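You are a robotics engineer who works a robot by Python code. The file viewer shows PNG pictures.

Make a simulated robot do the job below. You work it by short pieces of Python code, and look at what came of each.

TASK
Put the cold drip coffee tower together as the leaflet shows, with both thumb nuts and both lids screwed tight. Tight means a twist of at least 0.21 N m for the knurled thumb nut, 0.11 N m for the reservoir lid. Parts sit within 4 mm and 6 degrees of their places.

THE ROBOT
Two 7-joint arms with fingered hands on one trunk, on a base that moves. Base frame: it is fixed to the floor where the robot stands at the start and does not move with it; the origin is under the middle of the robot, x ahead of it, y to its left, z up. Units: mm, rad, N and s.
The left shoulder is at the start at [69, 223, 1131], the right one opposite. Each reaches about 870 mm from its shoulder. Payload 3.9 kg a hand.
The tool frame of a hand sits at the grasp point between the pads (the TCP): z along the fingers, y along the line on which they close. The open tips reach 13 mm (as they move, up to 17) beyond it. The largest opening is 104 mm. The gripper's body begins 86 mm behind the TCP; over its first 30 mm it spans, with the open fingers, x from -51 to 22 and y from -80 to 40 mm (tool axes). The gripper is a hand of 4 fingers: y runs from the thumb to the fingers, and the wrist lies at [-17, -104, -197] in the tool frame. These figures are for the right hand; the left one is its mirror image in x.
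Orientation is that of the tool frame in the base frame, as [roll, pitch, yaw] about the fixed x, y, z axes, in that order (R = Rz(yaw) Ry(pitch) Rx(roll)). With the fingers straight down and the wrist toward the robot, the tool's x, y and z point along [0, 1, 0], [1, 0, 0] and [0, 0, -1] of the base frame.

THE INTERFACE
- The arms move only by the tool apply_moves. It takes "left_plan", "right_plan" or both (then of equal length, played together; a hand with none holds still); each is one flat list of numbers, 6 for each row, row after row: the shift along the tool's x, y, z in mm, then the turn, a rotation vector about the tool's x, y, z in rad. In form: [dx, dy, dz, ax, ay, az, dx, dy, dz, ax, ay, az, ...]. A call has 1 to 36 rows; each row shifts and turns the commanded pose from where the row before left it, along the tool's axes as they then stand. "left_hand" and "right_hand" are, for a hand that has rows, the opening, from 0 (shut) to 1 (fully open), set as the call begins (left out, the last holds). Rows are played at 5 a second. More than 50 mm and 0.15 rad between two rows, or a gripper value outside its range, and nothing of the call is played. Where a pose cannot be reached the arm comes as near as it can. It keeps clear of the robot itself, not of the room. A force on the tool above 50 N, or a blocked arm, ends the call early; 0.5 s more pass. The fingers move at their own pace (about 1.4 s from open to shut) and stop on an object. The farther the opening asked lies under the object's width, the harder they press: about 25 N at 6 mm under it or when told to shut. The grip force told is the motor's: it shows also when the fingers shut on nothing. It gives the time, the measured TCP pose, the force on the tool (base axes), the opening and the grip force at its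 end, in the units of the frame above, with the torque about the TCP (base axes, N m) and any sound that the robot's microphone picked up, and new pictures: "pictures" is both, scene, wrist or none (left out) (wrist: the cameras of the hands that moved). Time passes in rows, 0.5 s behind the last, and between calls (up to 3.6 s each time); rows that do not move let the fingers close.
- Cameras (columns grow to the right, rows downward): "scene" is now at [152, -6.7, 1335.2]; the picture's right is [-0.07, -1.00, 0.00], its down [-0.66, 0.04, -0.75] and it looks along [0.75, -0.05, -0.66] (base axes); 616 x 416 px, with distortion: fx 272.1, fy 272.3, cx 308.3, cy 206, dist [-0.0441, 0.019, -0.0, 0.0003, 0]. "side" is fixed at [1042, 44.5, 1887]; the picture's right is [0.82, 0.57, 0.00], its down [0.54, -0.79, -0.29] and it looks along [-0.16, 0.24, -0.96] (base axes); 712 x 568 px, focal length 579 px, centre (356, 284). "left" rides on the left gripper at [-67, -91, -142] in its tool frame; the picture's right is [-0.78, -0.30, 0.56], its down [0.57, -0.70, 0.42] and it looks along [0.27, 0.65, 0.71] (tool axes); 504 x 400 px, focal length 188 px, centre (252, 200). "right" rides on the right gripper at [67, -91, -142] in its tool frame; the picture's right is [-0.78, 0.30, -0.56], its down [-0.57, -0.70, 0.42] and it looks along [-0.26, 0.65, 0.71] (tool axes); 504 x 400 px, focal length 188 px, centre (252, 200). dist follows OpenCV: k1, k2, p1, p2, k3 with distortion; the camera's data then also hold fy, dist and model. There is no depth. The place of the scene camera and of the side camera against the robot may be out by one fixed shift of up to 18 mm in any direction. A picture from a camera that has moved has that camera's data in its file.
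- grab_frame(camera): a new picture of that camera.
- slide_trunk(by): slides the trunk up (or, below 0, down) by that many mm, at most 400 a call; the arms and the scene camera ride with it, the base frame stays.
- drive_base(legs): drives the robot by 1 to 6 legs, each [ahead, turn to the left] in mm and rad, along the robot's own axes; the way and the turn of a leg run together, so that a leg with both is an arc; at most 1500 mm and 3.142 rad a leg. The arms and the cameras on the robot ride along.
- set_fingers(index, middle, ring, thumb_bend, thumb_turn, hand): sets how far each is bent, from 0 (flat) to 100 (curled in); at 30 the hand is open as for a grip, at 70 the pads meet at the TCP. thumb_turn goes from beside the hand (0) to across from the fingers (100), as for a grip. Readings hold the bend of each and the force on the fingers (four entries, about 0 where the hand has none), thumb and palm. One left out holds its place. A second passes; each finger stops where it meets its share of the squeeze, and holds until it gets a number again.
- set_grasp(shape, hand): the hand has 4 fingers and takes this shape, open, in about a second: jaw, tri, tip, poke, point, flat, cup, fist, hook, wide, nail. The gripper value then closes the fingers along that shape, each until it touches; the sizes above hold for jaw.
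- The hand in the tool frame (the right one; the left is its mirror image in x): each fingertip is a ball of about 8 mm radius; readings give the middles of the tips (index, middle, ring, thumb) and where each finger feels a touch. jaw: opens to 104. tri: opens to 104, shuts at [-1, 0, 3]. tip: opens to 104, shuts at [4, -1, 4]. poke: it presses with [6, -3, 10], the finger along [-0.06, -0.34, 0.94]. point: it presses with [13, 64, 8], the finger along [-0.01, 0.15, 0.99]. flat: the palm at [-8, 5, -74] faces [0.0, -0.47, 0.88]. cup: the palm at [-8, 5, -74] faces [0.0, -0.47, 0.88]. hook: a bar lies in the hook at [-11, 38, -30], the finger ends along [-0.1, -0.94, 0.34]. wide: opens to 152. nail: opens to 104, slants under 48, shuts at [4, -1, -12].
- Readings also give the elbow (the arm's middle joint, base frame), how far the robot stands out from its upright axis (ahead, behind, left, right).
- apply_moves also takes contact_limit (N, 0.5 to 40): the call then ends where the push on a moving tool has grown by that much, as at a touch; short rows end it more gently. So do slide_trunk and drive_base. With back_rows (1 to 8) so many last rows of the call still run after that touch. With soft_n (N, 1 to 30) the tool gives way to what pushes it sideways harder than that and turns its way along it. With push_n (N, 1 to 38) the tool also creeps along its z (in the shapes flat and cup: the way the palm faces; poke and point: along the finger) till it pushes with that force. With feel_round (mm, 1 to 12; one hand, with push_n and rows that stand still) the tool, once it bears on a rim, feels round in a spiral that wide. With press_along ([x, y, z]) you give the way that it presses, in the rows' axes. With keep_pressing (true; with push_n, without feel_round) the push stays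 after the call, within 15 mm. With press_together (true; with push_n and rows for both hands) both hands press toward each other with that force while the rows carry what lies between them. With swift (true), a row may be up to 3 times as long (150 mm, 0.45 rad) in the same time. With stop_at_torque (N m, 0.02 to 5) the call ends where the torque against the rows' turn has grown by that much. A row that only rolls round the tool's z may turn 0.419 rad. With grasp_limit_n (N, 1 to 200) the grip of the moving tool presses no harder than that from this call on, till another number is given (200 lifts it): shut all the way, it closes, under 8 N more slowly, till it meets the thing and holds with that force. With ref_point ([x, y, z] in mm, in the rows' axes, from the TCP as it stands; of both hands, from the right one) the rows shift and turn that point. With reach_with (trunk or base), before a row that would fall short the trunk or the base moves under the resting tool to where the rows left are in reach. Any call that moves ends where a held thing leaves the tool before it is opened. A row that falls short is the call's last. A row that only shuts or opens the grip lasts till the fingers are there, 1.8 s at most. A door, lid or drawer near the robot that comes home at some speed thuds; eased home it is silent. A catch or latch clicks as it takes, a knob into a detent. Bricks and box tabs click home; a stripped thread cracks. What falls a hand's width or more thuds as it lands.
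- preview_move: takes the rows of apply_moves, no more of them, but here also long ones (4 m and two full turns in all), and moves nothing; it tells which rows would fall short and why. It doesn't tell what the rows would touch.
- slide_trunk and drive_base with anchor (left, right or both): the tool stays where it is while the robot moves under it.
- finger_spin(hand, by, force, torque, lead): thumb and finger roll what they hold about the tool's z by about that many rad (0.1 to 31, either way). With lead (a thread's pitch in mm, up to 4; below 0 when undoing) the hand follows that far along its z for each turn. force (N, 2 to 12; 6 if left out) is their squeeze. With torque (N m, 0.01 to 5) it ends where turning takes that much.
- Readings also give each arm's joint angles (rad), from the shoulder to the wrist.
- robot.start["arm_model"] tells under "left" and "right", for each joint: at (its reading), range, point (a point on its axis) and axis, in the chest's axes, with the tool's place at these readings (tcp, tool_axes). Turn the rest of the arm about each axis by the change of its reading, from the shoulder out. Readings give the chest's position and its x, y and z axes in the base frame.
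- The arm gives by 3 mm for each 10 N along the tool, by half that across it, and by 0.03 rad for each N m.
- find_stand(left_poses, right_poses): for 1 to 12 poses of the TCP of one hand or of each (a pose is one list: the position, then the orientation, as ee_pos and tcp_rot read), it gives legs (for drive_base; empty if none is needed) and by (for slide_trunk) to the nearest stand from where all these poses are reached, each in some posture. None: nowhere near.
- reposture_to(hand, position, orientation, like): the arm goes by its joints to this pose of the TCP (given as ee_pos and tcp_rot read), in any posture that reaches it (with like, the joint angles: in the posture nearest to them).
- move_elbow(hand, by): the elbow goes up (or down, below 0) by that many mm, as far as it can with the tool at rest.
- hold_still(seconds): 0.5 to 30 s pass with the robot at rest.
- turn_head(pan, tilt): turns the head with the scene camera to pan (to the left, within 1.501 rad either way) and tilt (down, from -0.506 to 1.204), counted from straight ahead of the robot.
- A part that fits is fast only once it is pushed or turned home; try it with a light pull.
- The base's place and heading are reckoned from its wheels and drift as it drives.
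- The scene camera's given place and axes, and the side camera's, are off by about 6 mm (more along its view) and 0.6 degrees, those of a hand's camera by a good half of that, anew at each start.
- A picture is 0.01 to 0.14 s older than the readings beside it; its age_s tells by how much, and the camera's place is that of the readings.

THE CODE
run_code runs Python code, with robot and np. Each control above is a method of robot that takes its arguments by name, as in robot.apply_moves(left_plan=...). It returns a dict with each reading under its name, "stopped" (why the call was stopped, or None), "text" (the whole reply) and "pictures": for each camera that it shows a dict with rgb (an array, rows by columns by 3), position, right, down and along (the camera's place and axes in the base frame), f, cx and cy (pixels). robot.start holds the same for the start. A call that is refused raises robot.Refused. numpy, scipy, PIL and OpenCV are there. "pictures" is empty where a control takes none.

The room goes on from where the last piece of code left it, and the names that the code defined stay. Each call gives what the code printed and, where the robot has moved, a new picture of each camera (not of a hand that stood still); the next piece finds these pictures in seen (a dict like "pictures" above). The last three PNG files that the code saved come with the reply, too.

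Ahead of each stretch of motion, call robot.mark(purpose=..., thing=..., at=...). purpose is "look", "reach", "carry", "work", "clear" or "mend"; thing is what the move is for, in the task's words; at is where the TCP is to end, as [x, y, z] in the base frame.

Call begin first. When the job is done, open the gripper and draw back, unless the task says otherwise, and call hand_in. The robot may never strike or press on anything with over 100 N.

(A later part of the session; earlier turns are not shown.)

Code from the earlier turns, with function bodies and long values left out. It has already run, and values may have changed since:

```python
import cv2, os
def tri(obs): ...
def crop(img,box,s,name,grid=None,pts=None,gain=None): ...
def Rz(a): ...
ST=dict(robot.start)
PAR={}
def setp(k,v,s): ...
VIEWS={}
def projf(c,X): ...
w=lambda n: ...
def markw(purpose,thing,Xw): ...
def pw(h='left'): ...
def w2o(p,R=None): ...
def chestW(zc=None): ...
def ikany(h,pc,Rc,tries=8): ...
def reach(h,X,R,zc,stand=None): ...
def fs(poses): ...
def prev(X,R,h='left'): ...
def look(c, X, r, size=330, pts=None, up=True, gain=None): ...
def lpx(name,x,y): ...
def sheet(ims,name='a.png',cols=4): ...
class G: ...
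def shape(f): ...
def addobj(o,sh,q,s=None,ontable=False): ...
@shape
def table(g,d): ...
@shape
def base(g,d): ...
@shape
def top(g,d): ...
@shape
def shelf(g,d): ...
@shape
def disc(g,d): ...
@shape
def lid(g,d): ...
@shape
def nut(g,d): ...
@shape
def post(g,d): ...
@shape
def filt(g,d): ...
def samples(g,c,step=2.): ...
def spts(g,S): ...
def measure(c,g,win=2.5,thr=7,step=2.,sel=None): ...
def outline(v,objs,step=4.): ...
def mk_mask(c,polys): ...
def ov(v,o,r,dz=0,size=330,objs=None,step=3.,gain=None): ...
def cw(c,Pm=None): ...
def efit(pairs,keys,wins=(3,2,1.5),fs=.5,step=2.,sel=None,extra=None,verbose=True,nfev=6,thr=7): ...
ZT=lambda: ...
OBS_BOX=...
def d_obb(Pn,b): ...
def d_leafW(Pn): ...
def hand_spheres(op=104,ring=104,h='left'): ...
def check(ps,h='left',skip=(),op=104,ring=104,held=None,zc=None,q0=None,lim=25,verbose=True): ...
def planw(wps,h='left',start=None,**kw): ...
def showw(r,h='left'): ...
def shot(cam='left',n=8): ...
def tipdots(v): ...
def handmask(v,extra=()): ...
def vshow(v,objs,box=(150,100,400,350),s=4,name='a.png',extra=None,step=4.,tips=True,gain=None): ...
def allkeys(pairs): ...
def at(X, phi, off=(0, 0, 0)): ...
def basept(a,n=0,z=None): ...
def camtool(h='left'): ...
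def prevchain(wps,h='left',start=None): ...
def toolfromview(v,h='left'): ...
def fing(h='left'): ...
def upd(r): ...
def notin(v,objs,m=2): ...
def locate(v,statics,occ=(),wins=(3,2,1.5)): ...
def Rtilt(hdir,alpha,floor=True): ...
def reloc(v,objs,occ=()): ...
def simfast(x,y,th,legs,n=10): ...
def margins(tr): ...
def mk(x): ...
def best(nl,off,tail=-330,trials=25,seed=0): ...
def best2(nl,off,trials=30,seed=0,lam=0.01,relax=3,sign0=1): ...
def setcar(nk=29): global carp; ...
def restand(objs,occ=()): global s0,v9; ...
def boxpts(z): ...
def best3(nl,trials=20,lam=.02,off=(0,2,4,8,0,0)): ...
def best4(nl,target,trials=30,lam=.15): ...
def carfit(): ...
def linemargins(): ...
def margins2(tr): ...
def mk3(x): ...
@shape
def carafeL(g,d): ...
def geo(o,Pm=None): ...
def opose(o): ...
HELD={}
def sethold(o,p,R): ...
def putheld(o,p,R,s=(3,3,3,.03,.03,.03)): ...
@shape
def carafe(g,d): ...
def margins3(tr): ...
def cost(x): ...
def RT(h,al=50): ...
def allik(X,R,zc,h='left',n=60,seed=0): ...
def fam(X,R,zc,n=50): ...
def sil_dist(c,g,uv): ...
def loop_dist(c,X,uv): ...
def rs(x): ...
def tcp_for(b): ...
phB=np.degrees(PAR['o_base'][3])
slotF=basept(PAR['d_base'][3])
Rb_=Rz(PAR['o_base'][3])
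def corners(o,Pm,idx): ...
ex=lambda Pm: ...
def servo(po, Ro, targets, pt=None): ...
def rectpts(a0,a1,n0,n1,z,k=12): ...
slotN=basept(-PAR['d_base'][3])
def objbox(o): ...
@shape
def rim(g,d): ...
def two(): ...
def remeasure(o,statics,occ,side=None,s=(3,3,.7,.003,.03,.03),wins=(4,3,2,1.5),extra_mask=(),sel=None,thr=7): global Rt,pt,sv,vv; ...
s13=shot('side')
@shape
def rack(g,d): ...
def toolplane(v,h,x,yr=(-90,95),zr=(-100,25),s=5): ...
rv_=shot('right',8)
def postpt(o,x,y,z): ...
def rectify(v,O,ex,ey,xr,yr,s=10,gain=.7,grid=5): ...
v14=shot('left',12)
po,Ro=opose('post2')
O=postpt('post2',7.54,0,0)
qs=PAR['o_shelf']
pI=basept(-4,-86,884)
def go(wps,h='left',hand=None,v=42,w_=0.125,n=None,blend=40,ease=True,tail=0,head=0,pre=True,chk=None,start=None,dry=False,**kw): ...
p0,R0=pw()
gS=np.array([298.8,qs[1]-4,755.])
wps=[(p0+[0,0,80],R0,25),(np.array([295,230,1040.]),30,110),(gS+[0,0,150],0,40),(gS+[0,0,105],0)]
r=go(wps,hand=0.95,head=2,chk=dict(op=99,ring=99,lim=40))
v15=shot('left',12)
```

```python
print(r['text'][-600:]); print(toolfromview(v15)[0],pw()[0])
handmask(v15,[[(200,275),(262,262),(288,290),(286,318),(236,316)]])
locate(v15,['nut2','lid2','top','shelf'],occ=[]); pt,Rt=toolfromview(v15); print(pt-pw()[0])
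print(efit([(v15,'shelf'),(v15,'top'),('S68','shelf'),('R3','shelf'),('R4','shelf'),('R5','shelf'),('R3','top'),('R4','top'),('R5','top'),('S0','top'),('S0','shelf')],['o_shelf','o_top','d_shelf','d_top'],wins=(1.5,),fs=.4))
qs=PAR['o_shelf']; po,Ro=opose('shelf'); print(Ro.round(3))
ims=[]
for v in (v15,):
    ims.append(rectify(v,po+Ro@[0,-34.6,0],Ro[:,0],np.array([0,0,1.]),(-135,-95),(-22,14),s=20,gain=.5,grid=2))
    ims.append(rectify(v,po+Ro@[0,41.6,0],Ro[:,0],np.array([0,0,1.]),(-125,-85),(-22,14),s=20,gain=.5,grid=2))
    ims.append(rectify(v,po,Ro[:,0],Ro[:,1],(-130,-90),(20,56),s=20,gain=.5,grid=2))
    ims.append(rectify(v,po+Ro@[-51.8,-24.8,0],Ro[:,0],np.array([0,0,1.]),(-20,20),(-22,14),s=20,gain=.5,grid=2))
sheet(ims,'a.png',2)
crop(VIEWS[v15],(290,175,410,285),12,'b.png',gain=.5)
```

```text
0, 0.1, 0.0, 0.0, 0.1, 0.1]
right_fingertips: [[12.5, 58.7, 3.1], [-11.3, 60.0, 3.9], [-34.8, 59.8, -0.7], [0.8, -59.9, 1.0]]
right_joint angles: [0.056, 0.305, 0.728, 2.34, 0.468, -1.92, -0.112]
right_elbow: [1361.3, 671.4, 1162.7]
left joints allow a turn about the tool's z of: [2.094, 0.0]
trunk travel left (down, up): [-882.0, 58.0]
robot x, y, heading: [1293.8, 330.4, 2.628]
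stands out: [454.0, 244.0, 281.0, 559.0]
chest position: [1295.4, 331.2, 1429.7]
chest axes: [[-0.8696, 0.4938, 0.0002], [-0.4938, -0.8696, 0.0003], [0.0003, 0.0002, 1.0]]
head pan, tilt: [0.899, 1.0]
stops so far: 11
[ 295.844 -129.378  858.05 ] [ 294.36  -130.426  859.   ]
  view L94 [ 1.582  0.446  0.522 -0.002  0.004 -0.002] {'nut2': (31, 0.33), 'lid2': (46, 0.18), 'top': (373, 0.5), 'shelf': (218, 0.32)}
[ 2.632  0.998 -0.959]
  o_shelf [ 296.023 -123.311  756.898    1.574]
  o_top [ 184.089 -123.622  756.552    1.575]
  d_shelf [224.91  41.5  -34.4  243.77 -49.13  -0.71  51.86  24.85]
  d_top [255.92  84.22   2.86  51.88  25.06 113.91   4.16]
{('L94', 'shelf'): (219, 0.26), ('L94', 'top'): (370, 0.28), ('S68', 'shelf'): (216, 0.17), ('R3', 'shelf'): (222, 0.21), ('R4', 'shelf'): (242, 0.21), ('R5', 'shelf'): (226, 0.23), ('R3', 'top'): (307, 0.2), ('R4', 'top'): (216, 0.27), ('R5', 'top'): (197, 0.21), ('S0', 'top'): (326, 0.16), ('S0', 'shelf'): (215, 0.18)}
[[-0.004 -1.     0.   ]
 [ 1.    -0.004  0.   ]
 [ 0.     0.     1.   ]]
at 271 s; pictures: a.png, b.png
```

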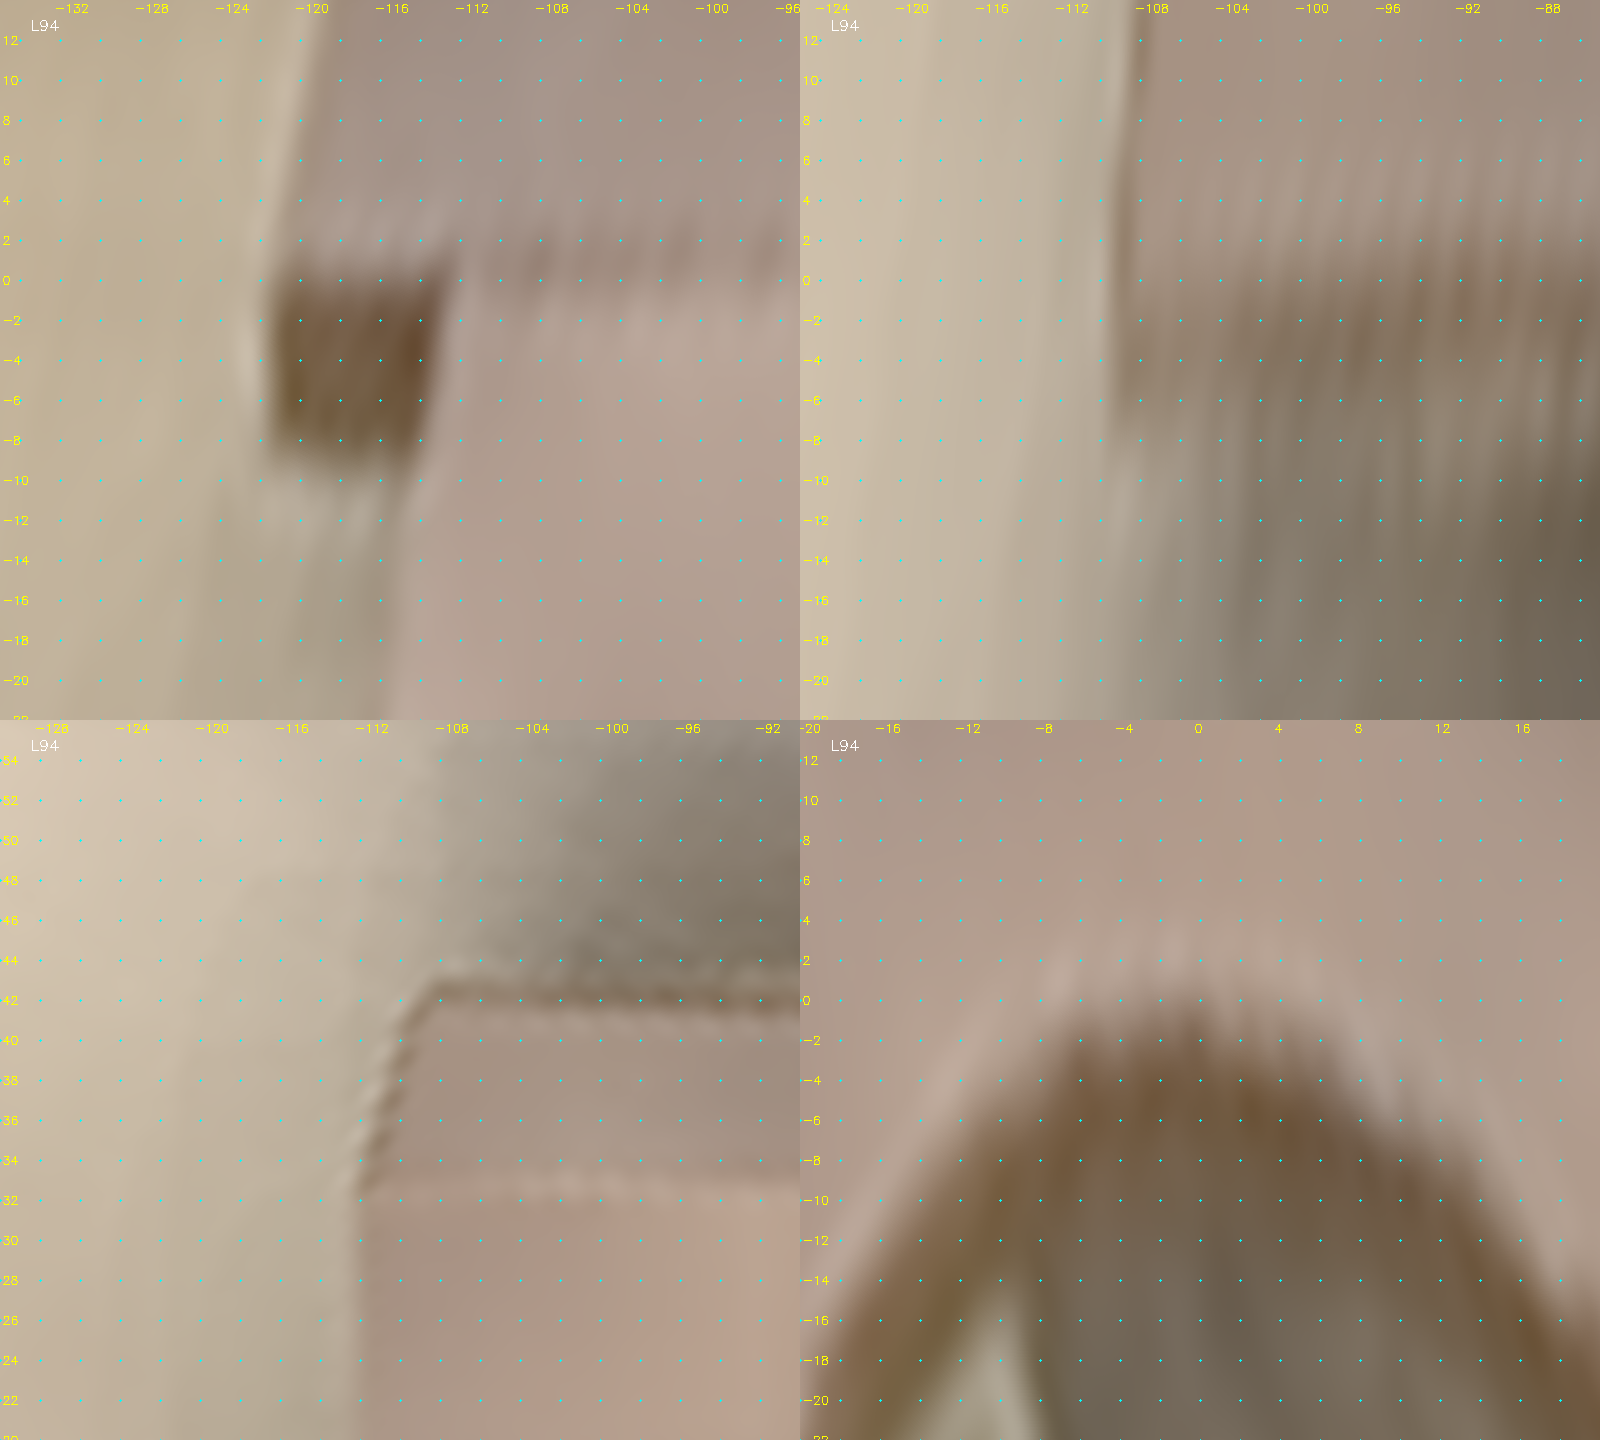

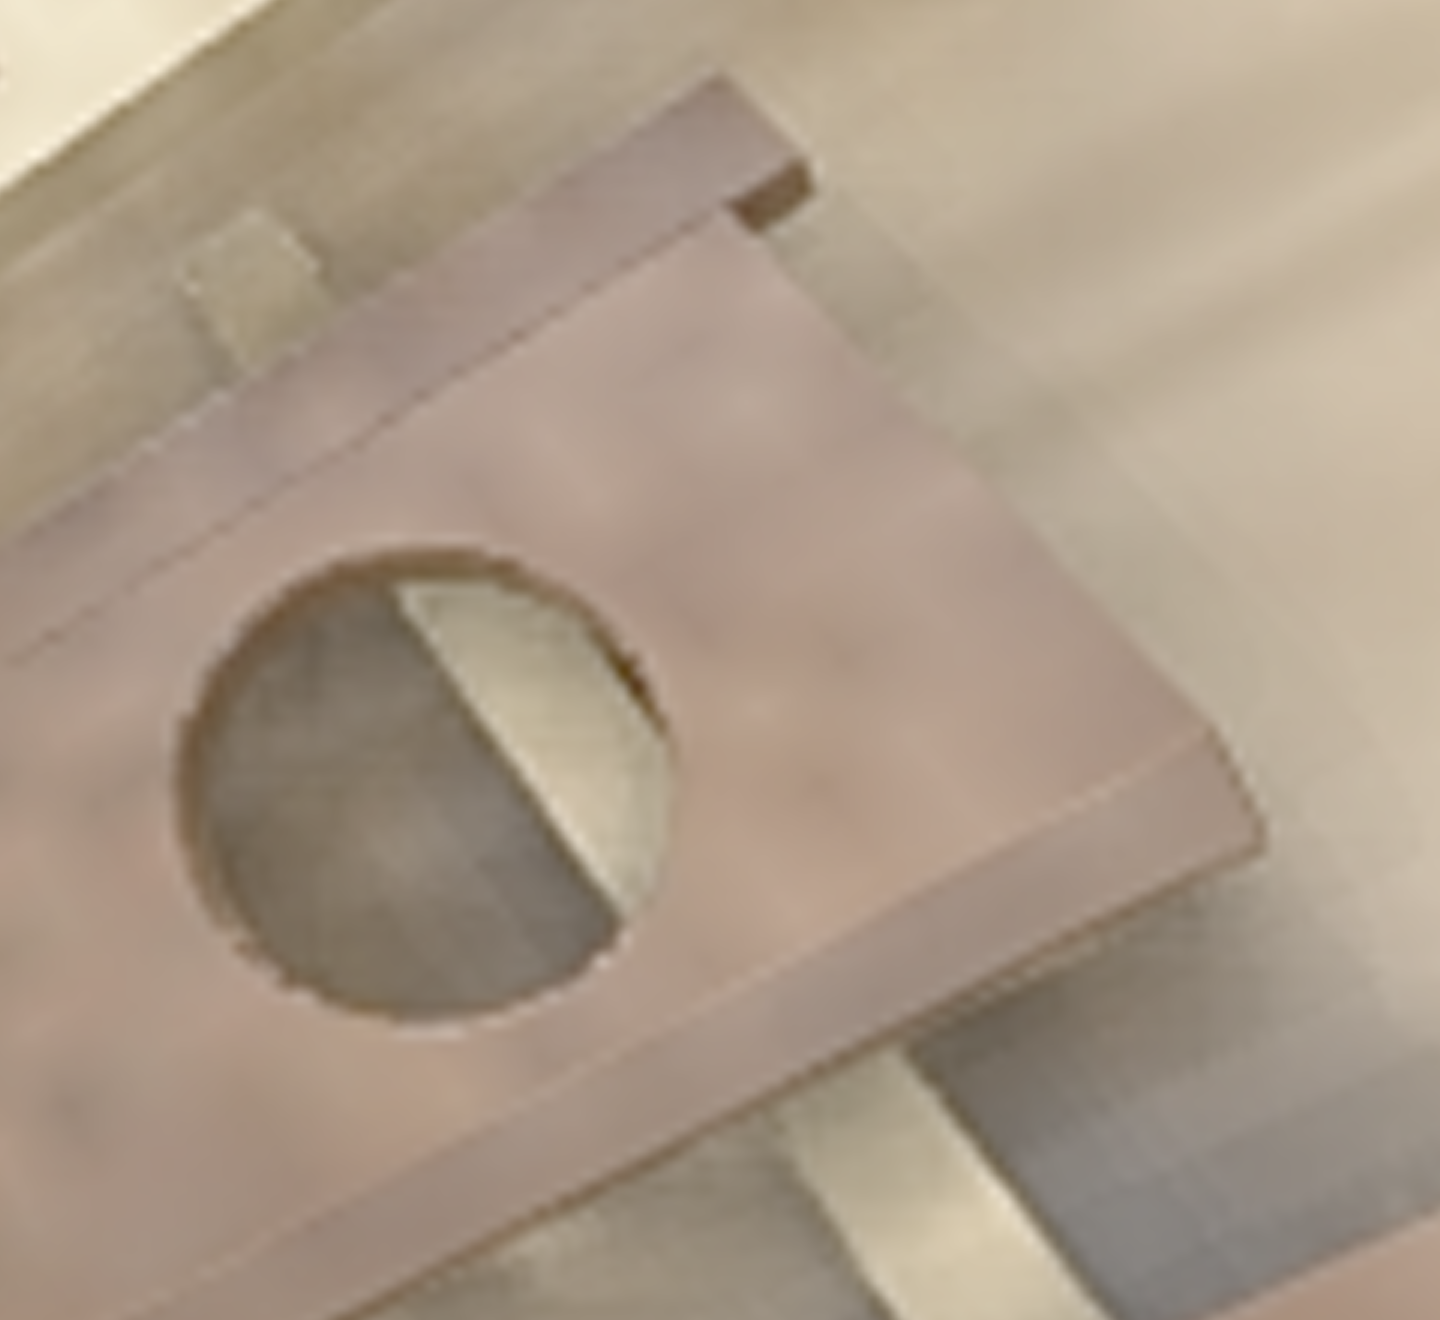

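```python
@shape
def shelf(g,d):
    L,yb,yf,LL,yl,H,po,pr=d
    g.part(g.rect(-L/2,L/2,yf,yb-10,0),g.rect(-L/2,L/2,yf,yb-10,-H),g.add([(s*(L/2-3),yb,z) for s in(-1,1) for z in(-2.5,-H+2.5)])); g.part(g.rect(-LL/2,LL/2,yl,yf,0),g.rect(-LL/2,LL/2,yl,yf,-H))
    for s_ in(-1,1): g.loop(g.circ(pr,0,s_*po))
setp('d_shelf',[224.9,42.3,-34.5,243.6,-49.1,9,51.9,24.85],[1,1,1,1,1,.3,1,1]); d=PAR['d_top'].copy(); d[2]=9; setp('d_top',d,[1,1,.5,1,1,1,1])
markw('reach','shelf',gS)
r=upd(robot.slide_trunk(by=-55)); showw(r); fing()
v16=shot('left',12); handmask(v16,[[(200,275),(262,262),(288,290),(286,318),(236,316)]])
locate(v16,['lid2','top','shelf','nut2'],occ=[])
prs=[(v,o) for v in (v15,v16,'R3','R4','R5','S0') for o in('shelf','top')]+[('S68','shelf')]+[(v,o) for v in (v15,v16) for o in('nut2','lid2')]
print(efit(prs,['o_shelf','o_top','d_shelf','d_top','v_'+v15,'v_'+v16],wins=(1.5,1.2),fs=.4))
pt,Rt=toolfromview(v16); print(pt,pw()[0],PAR['v_'+v15],PAR['v_'+v16])
vshow(v16,['shelf','top','rack'],(150,130,504,400),4.5,'a.png',step=6)
```

```text
t 272.2 l p [ 294.6 -128.6  804.4] phi -0.2 tilt [0.2 0.2] F [0.3 0.4 0.3] T [0.02 0.01 0.01] w 92.5 gf 0.0 elb [  72.  197. 1093.] q [ 0.12 -0.03 -1.42  1.23 -0.57 -1.22  1.59] zc 1373.7
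  tips [[-12.1, 54.4, 3.2], [11.3, 57.1, 3.3], [35.4, 57.9, 0.1], [-0.2, -57.4, 2.2]] touch None ff [0.0, 0.0, 0.0, 0.0, 0.0, 0.1] bend [33.0, 32.0, 32.0, 37.0, 98.0]
  view L96 [ 2.795  0.462 -0.64  -0.     0.003  0.   ] {'lid2': (40, 0.21), 'top': (352, 0.22), 'shelf': (247, 0.38), 'nut2': (35, 0.25)}
  o_shelf [ 296.052 -123.345  756.837    1.574]
  o_top [ 184.054 -123.655  756.516    1.576]
  d_shelf [224.82  41.86 -34.7  243.58 -49.07   8.66  51.99  24.93]
  d_top [256.39  83.48   8.5   51.89  25.11 113.93   4.26]
{('L94', 'shelf'): (218, 0.31), ('L94', 'top'): (372, 0.15), ('L96', 'shelf'): (252, 0.26), ('L96', 'top'): (350, 0.09), ('R3', 'shelf'): (223, 0.18), ('R3', 'top'): (307, 0.3), ('R4', 'shelf'): (243, 0.18), ('R4', 'top'): (215, 0.35), ('R5', 'shelf'): (227, 0.18), ('R5', 'top'): (197, 0.32), ('S0', 'shelf'): (220, 0.23), ('S0', 'top'): (327, 0.16), ('S68', 'shelf'): (216, 0.2), ('L94', 'nut2'): (31, 0.2), ('L94', 'lid2'): (47, 0.09), ('L96', 'nut2'): (35, 0.21), ('L96', 'lid2'): (41, 0.13)}
[ 296.572 -129.992  803.478] [ 294.622 -128.6    804.4  ] [ 1.742  0.194  0.74  -0.002  0.005  0.   ] [ 2.124  0.701 -0.319 -0.002  0.001  0.001]
at 275 s; pictures: scene, right, left, side, a.png
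```

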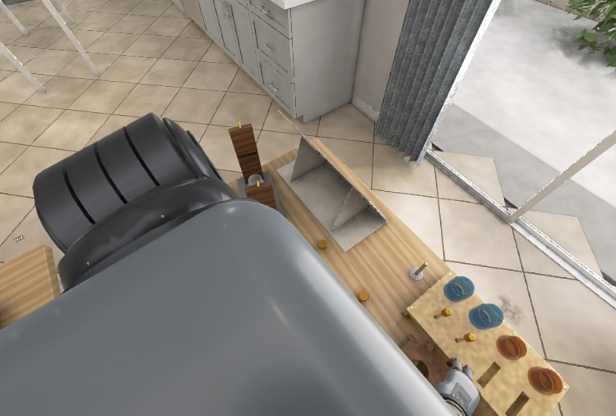

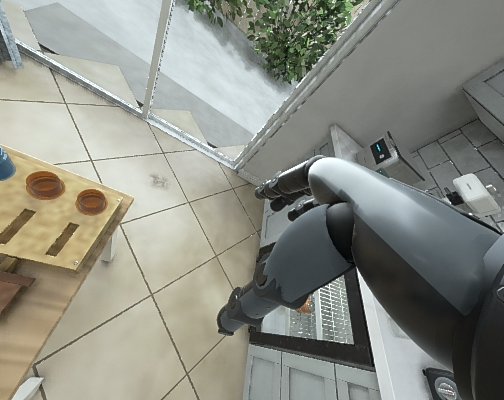

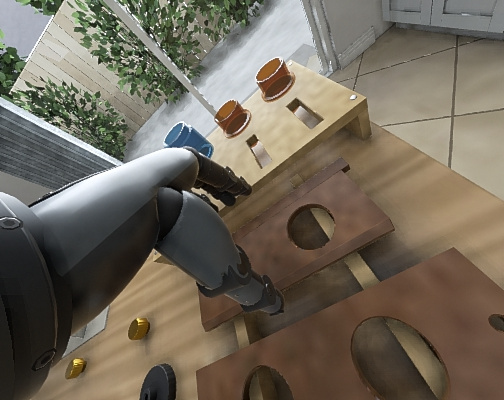

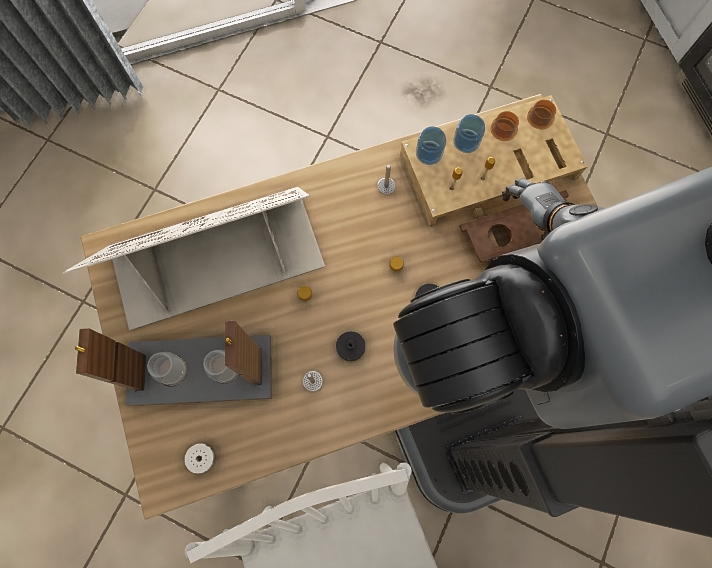

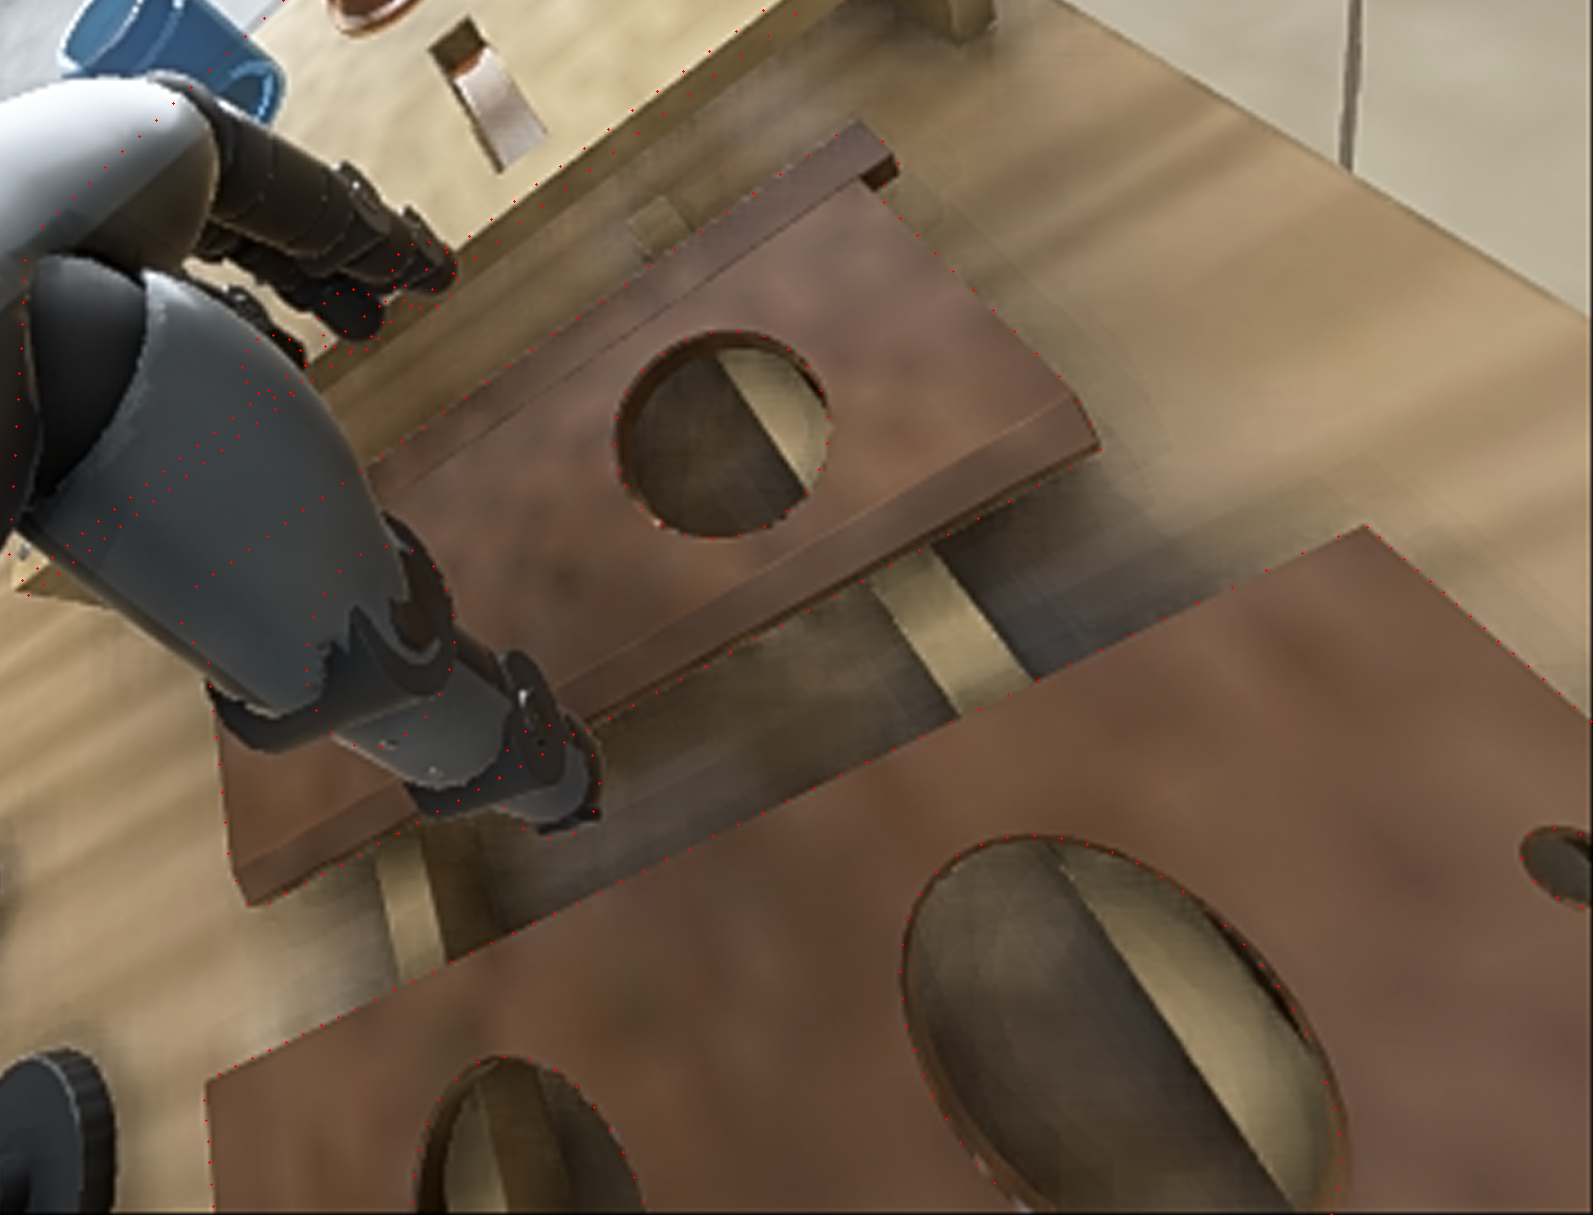

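```python
qs=PAR['o_shelf']; e=pt-pw()[0]; e[1]=0; phS=np.degrees(qs[3])-90-0.6
gS=np.array([299.0,qs[1]-3,qs[2]-4.4+2.2])-e; markw('reach','shelf',gS)
r=go([(gS+[0,0,36],phS,8),(gS,phS)],v=5,ease=False,hand=1.0,contact_limit=4); fing(); print(r['stopped'],gS)
v17=shot('left',12); handmask(v17,[[(200,275),(262,262),(292,290),(290,322),(236,318)]]); locate(v17,['lid2','top','shelf'],occ=[]); pt,Rt=toolfromview(v17); print(pt,pw()[0]); sethold('shelf',pt,Rt); print(HELD['shelf'])
vshow(v17,['shelf','top'],(150,100,450,400),4,'a.png',step=6)
```

```text
t 278.2 l p [ 297.  -128.2  755. ] phi -0.5 tilt [ 0.1 -0.3] F [-2.3  0.8  0.3] T [ 0.01 -0.07  0.06] w 94.4 gf 0.0 elb [ 119.  196. 1096.] q [ 0.3  -0.04 -1.62  1.04 -0.39 -1.14  1.83] zc 1374.2
  tips [[-12.1, 58.4, 3.2], [10.6, 59.1, 4.5], [34.9, 59.8, 0.3], [0.5, -59.5, 2.0]] touch [None, [11.1, 73.9, -12.5], None, None] ff [0.1, 1.9, 0.1, 0.0, 0.0, 0.1] bend [31.0, 31.0, 30.0, 35.0, 97.0]
None [ 297.051 -126.345  755.558]
  view L97 [ 1.4   -0.245 -0.025  0.001 -0.     0.   ] {'lid2': (28, 0.16), 'top': (321, 0.09), 'shelf': (302, 0.3)}
[ 298.027 -127.856  754.856] [ 296.962 -128.18   755.   ]
(array([ 4.481, -2.025, -1.999]), array([[ 1.   , -0.015, -0.004],
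       [-0.015, -1.   ,  0.001],
       [-0.004, -0.001, -1.   ]]))
at 281 s; pictures: scene, left, side, a.png
```

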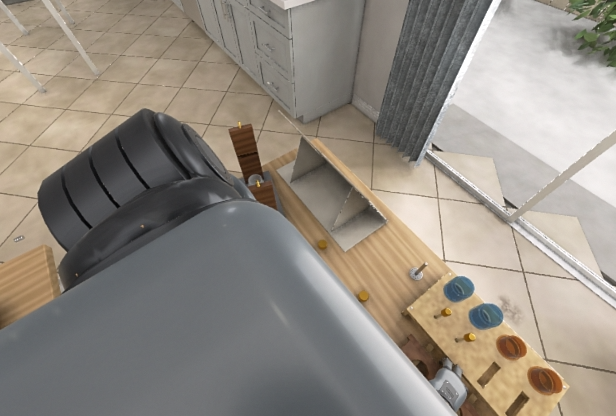

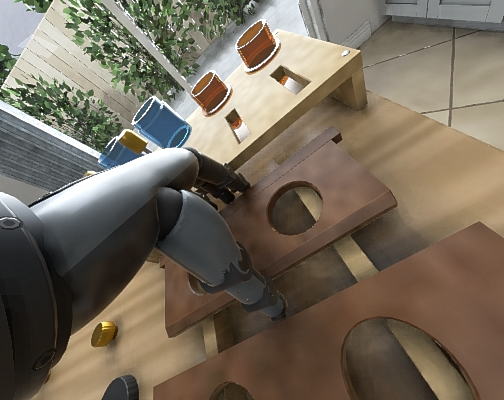

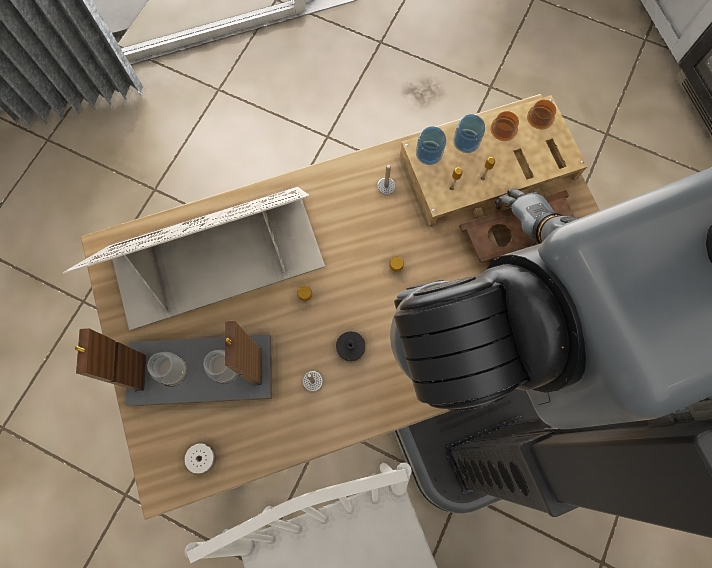

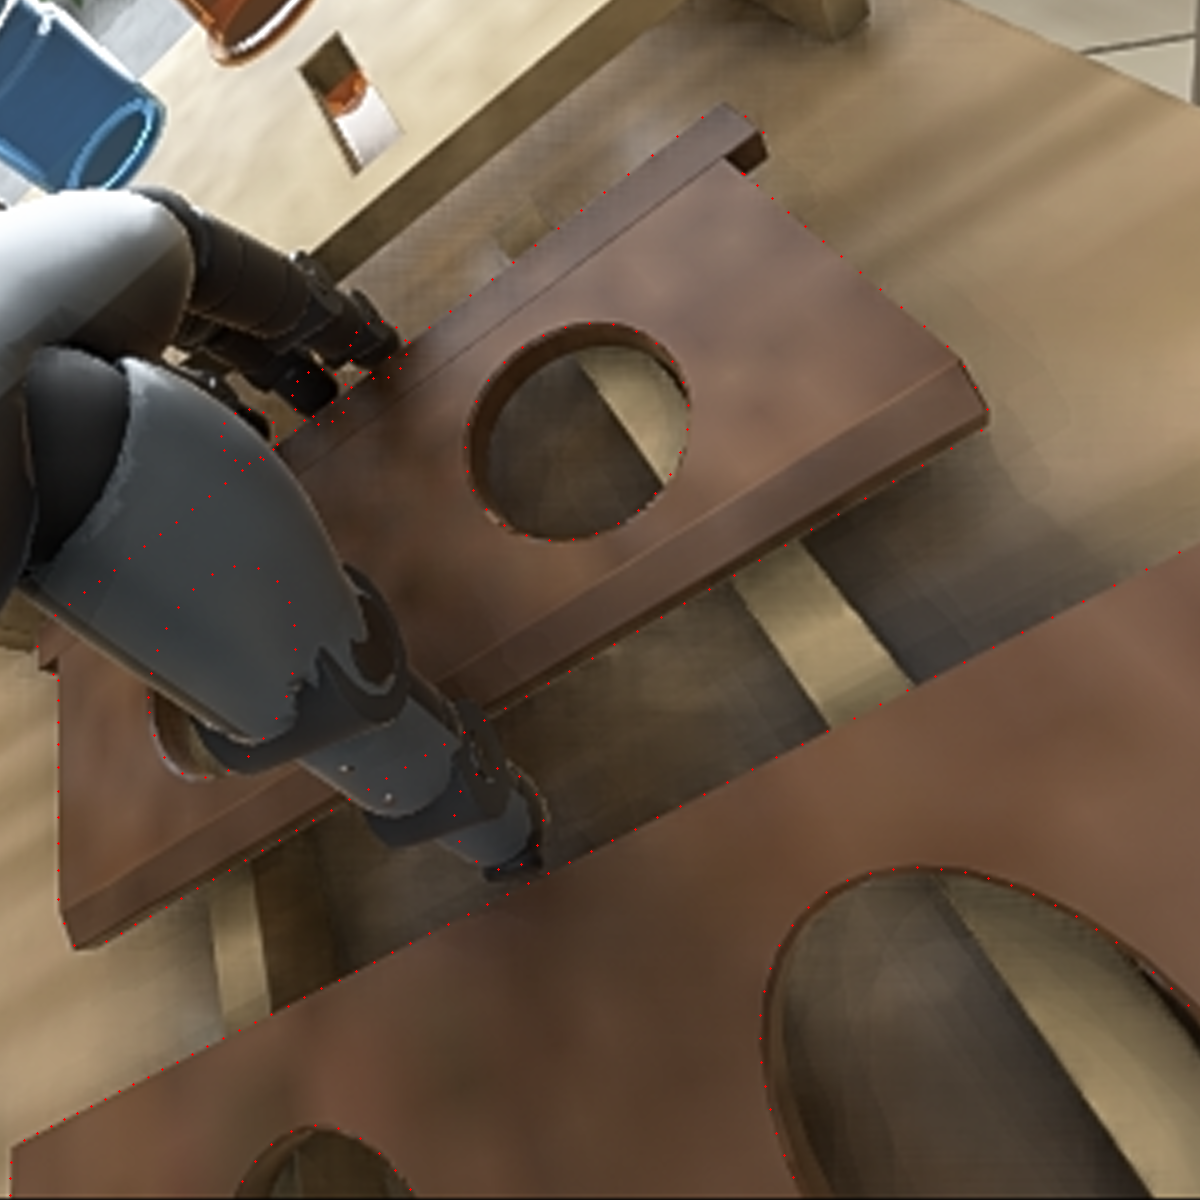

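```python
r=upd(robot.apply_moves(left_plan=[0.]*12,left_hand=0.78,grasp_limit_n=18)); showw(r); fing()
```

```text
t 284.2 l p [ 297.9 -127.4  754.6] phi -0.4 tilt [-0.3 -0.1] F [0.3 0.3 0.1] T [0.06 0.1  0.03] w 90.8 gf 18.4 elb [ 120.  195. 1098.] q [ 0.3  -0.04 -1.62  1.05 -0.39 -1.14  1.82] zc 1374.2
  tips [[-11.5, 51.9, 5.3], [10.6, 53.0, 3.9], [33.9, 51.4, -0.2], [1.0, -50.6, 3.0]] touch [[-11.5, 47.9, -0.8], [10.6, 46.7, 4.2], [33.6, 46.9, -0.2], [0.2, -44.5, 1.9]] ff [10.3, 1.8, 3.3, 0.1, 16.0, 0.1] bend [35.0, 35.0, 36.0, 36.0, 99.0]
at 284 s; pictures: scene, left, side
```

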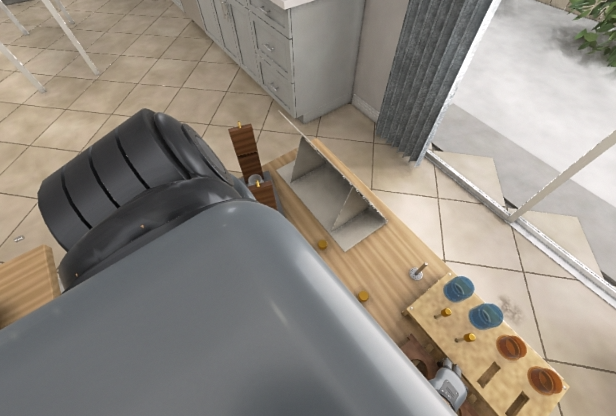

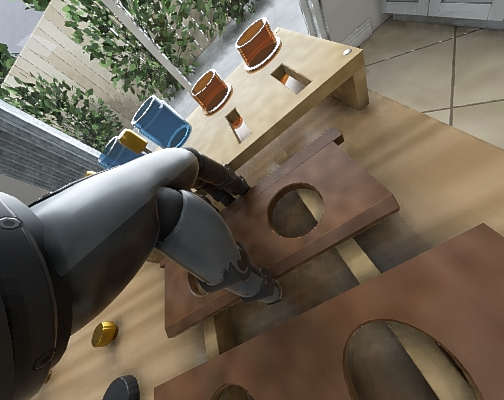

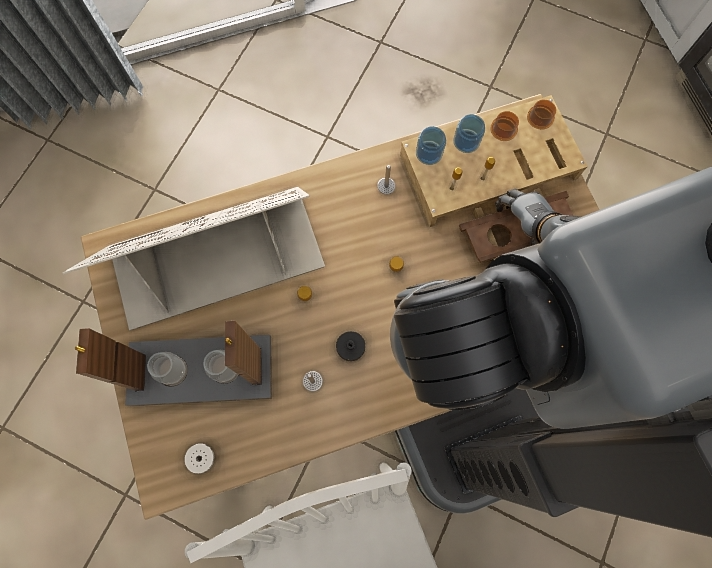

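```python
s17=shot('side')
print(efit([(s17,'post1'),('C73' if 0 else 'S95','post1'),('L93','post1')][:2],['o_post1'],wins=(2,1.5),fs=.4)); po,Ro=opose('post1'); print(Rb_.T@(po-slotN),(Rb_.T@Ro).round(3))
crop(VIEWS['L93'],(230,40,504,260),5,'a.png',grid=20); crop(VIEWS[s17],(50,170,330,340),5,'b.png',grid=20); crop(VIEWS['L78'],(200,250,380,400),6,'c.png',grid=20)
```

```text
  o_post1 [199.137 483.66  729.282   1.302  -0.001   0.002]
{('S98', 'post1'): (96, 0.13), ('S95', 'post1'): (99, 0.13)}
[ -0.25    0.449 -14.485] [[ 1.    -0.007  0.002]
 [ 0.007  1.    -0.001]
 [-0.002  0.001  1.   ]]
at 284 s; pictures: a.png, b.png, c.png
```

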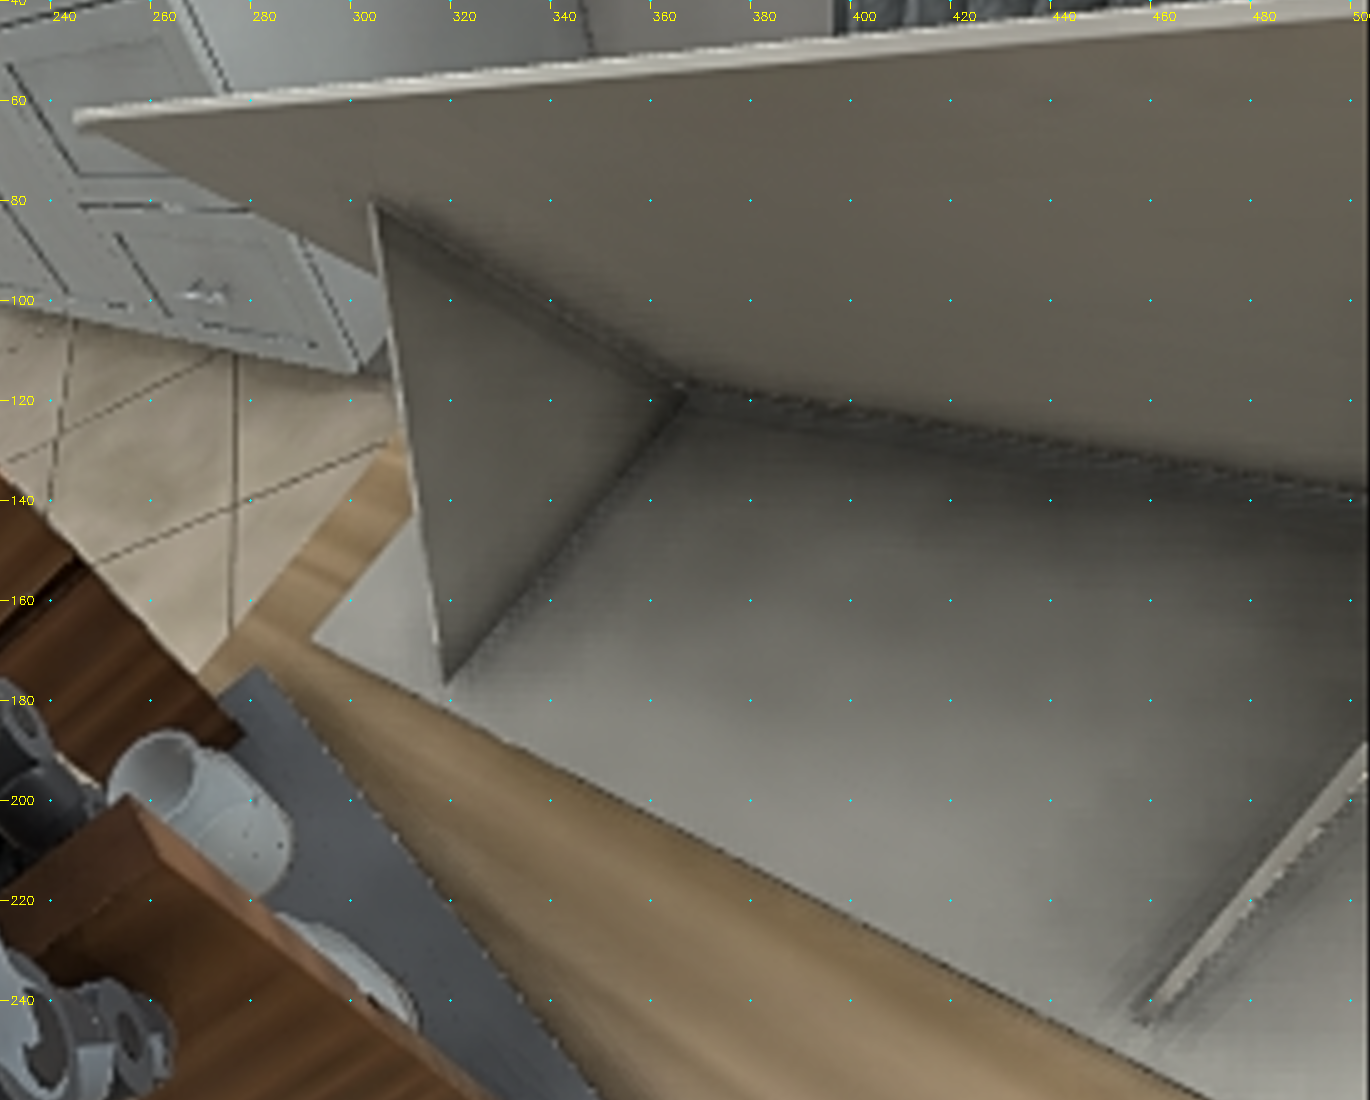

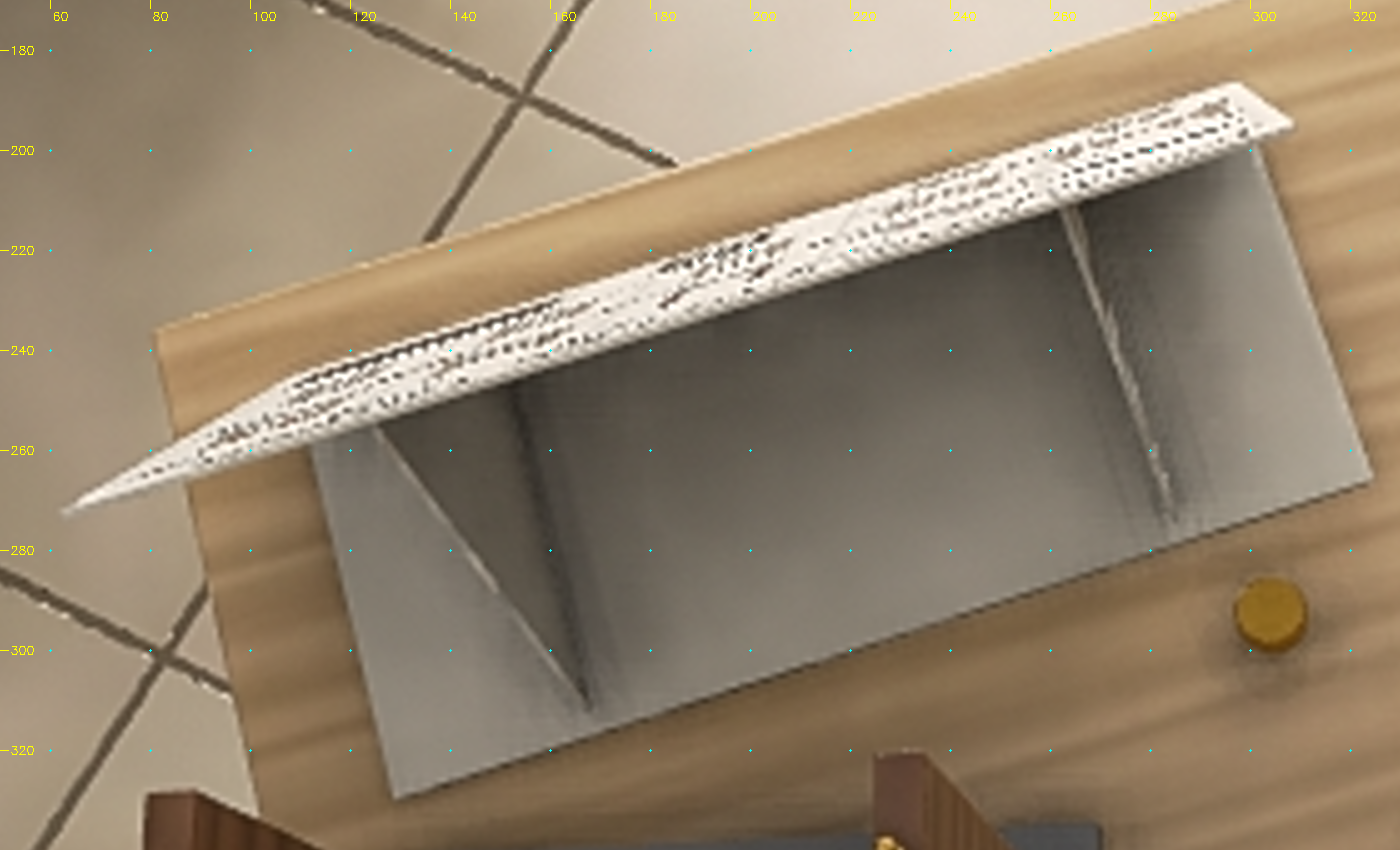

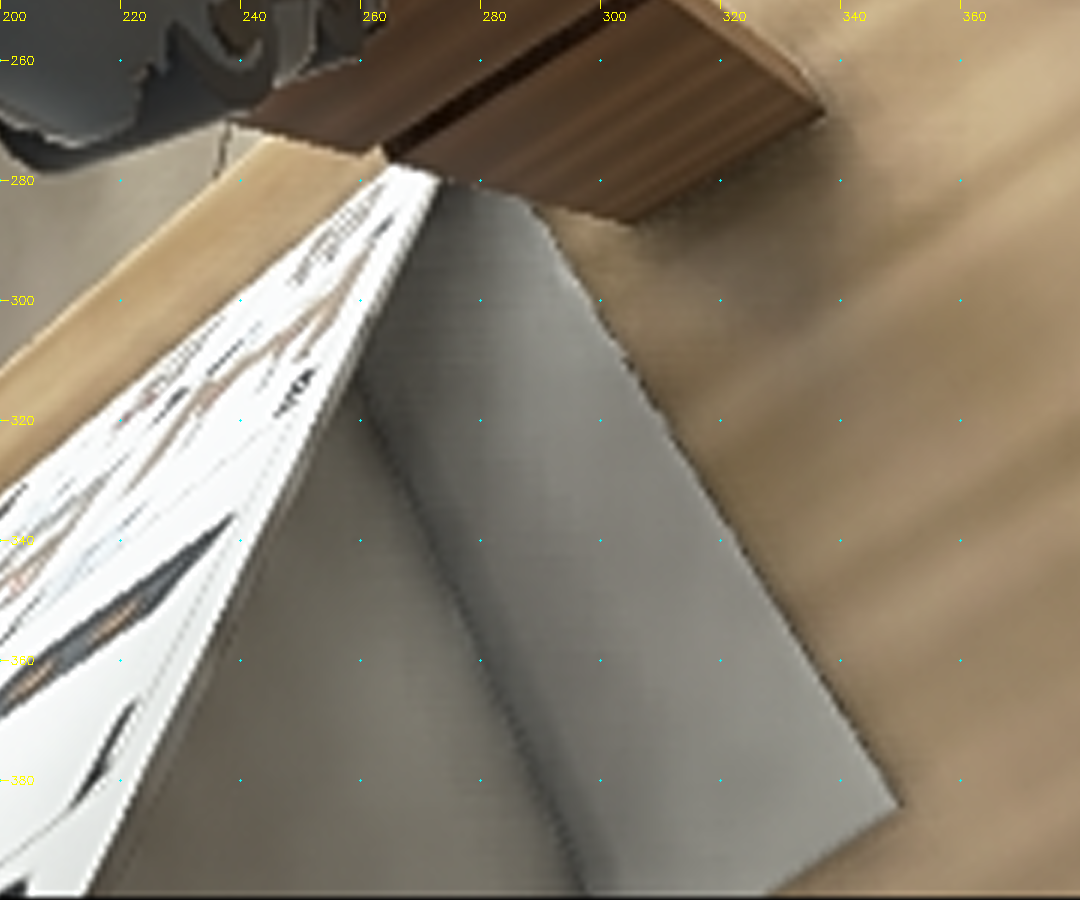

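```python
A_=tri([(w('L93'),(244.8,64.3)),(w(s17),(62.3,272.6))]); B_=tri([(w('L78'),(273.4,280.0)),(w(s17),(308.8,195.5))]); G_=tri([(w('L93'),(304.6,80.6)),(w(s17),(124.5,255.5))]); print(A_,B_,G_)
```

```text
(array([398.935, 711.644, 984.773]), [1.3, 1.3]) (array([496.258, 281.381, 806.165]), [9.6, 9.6]) (array([423.988, 624.721, 930.193]), [1.9, 1.9])
at 284 s; pictures: none, as the robot has not moved
```

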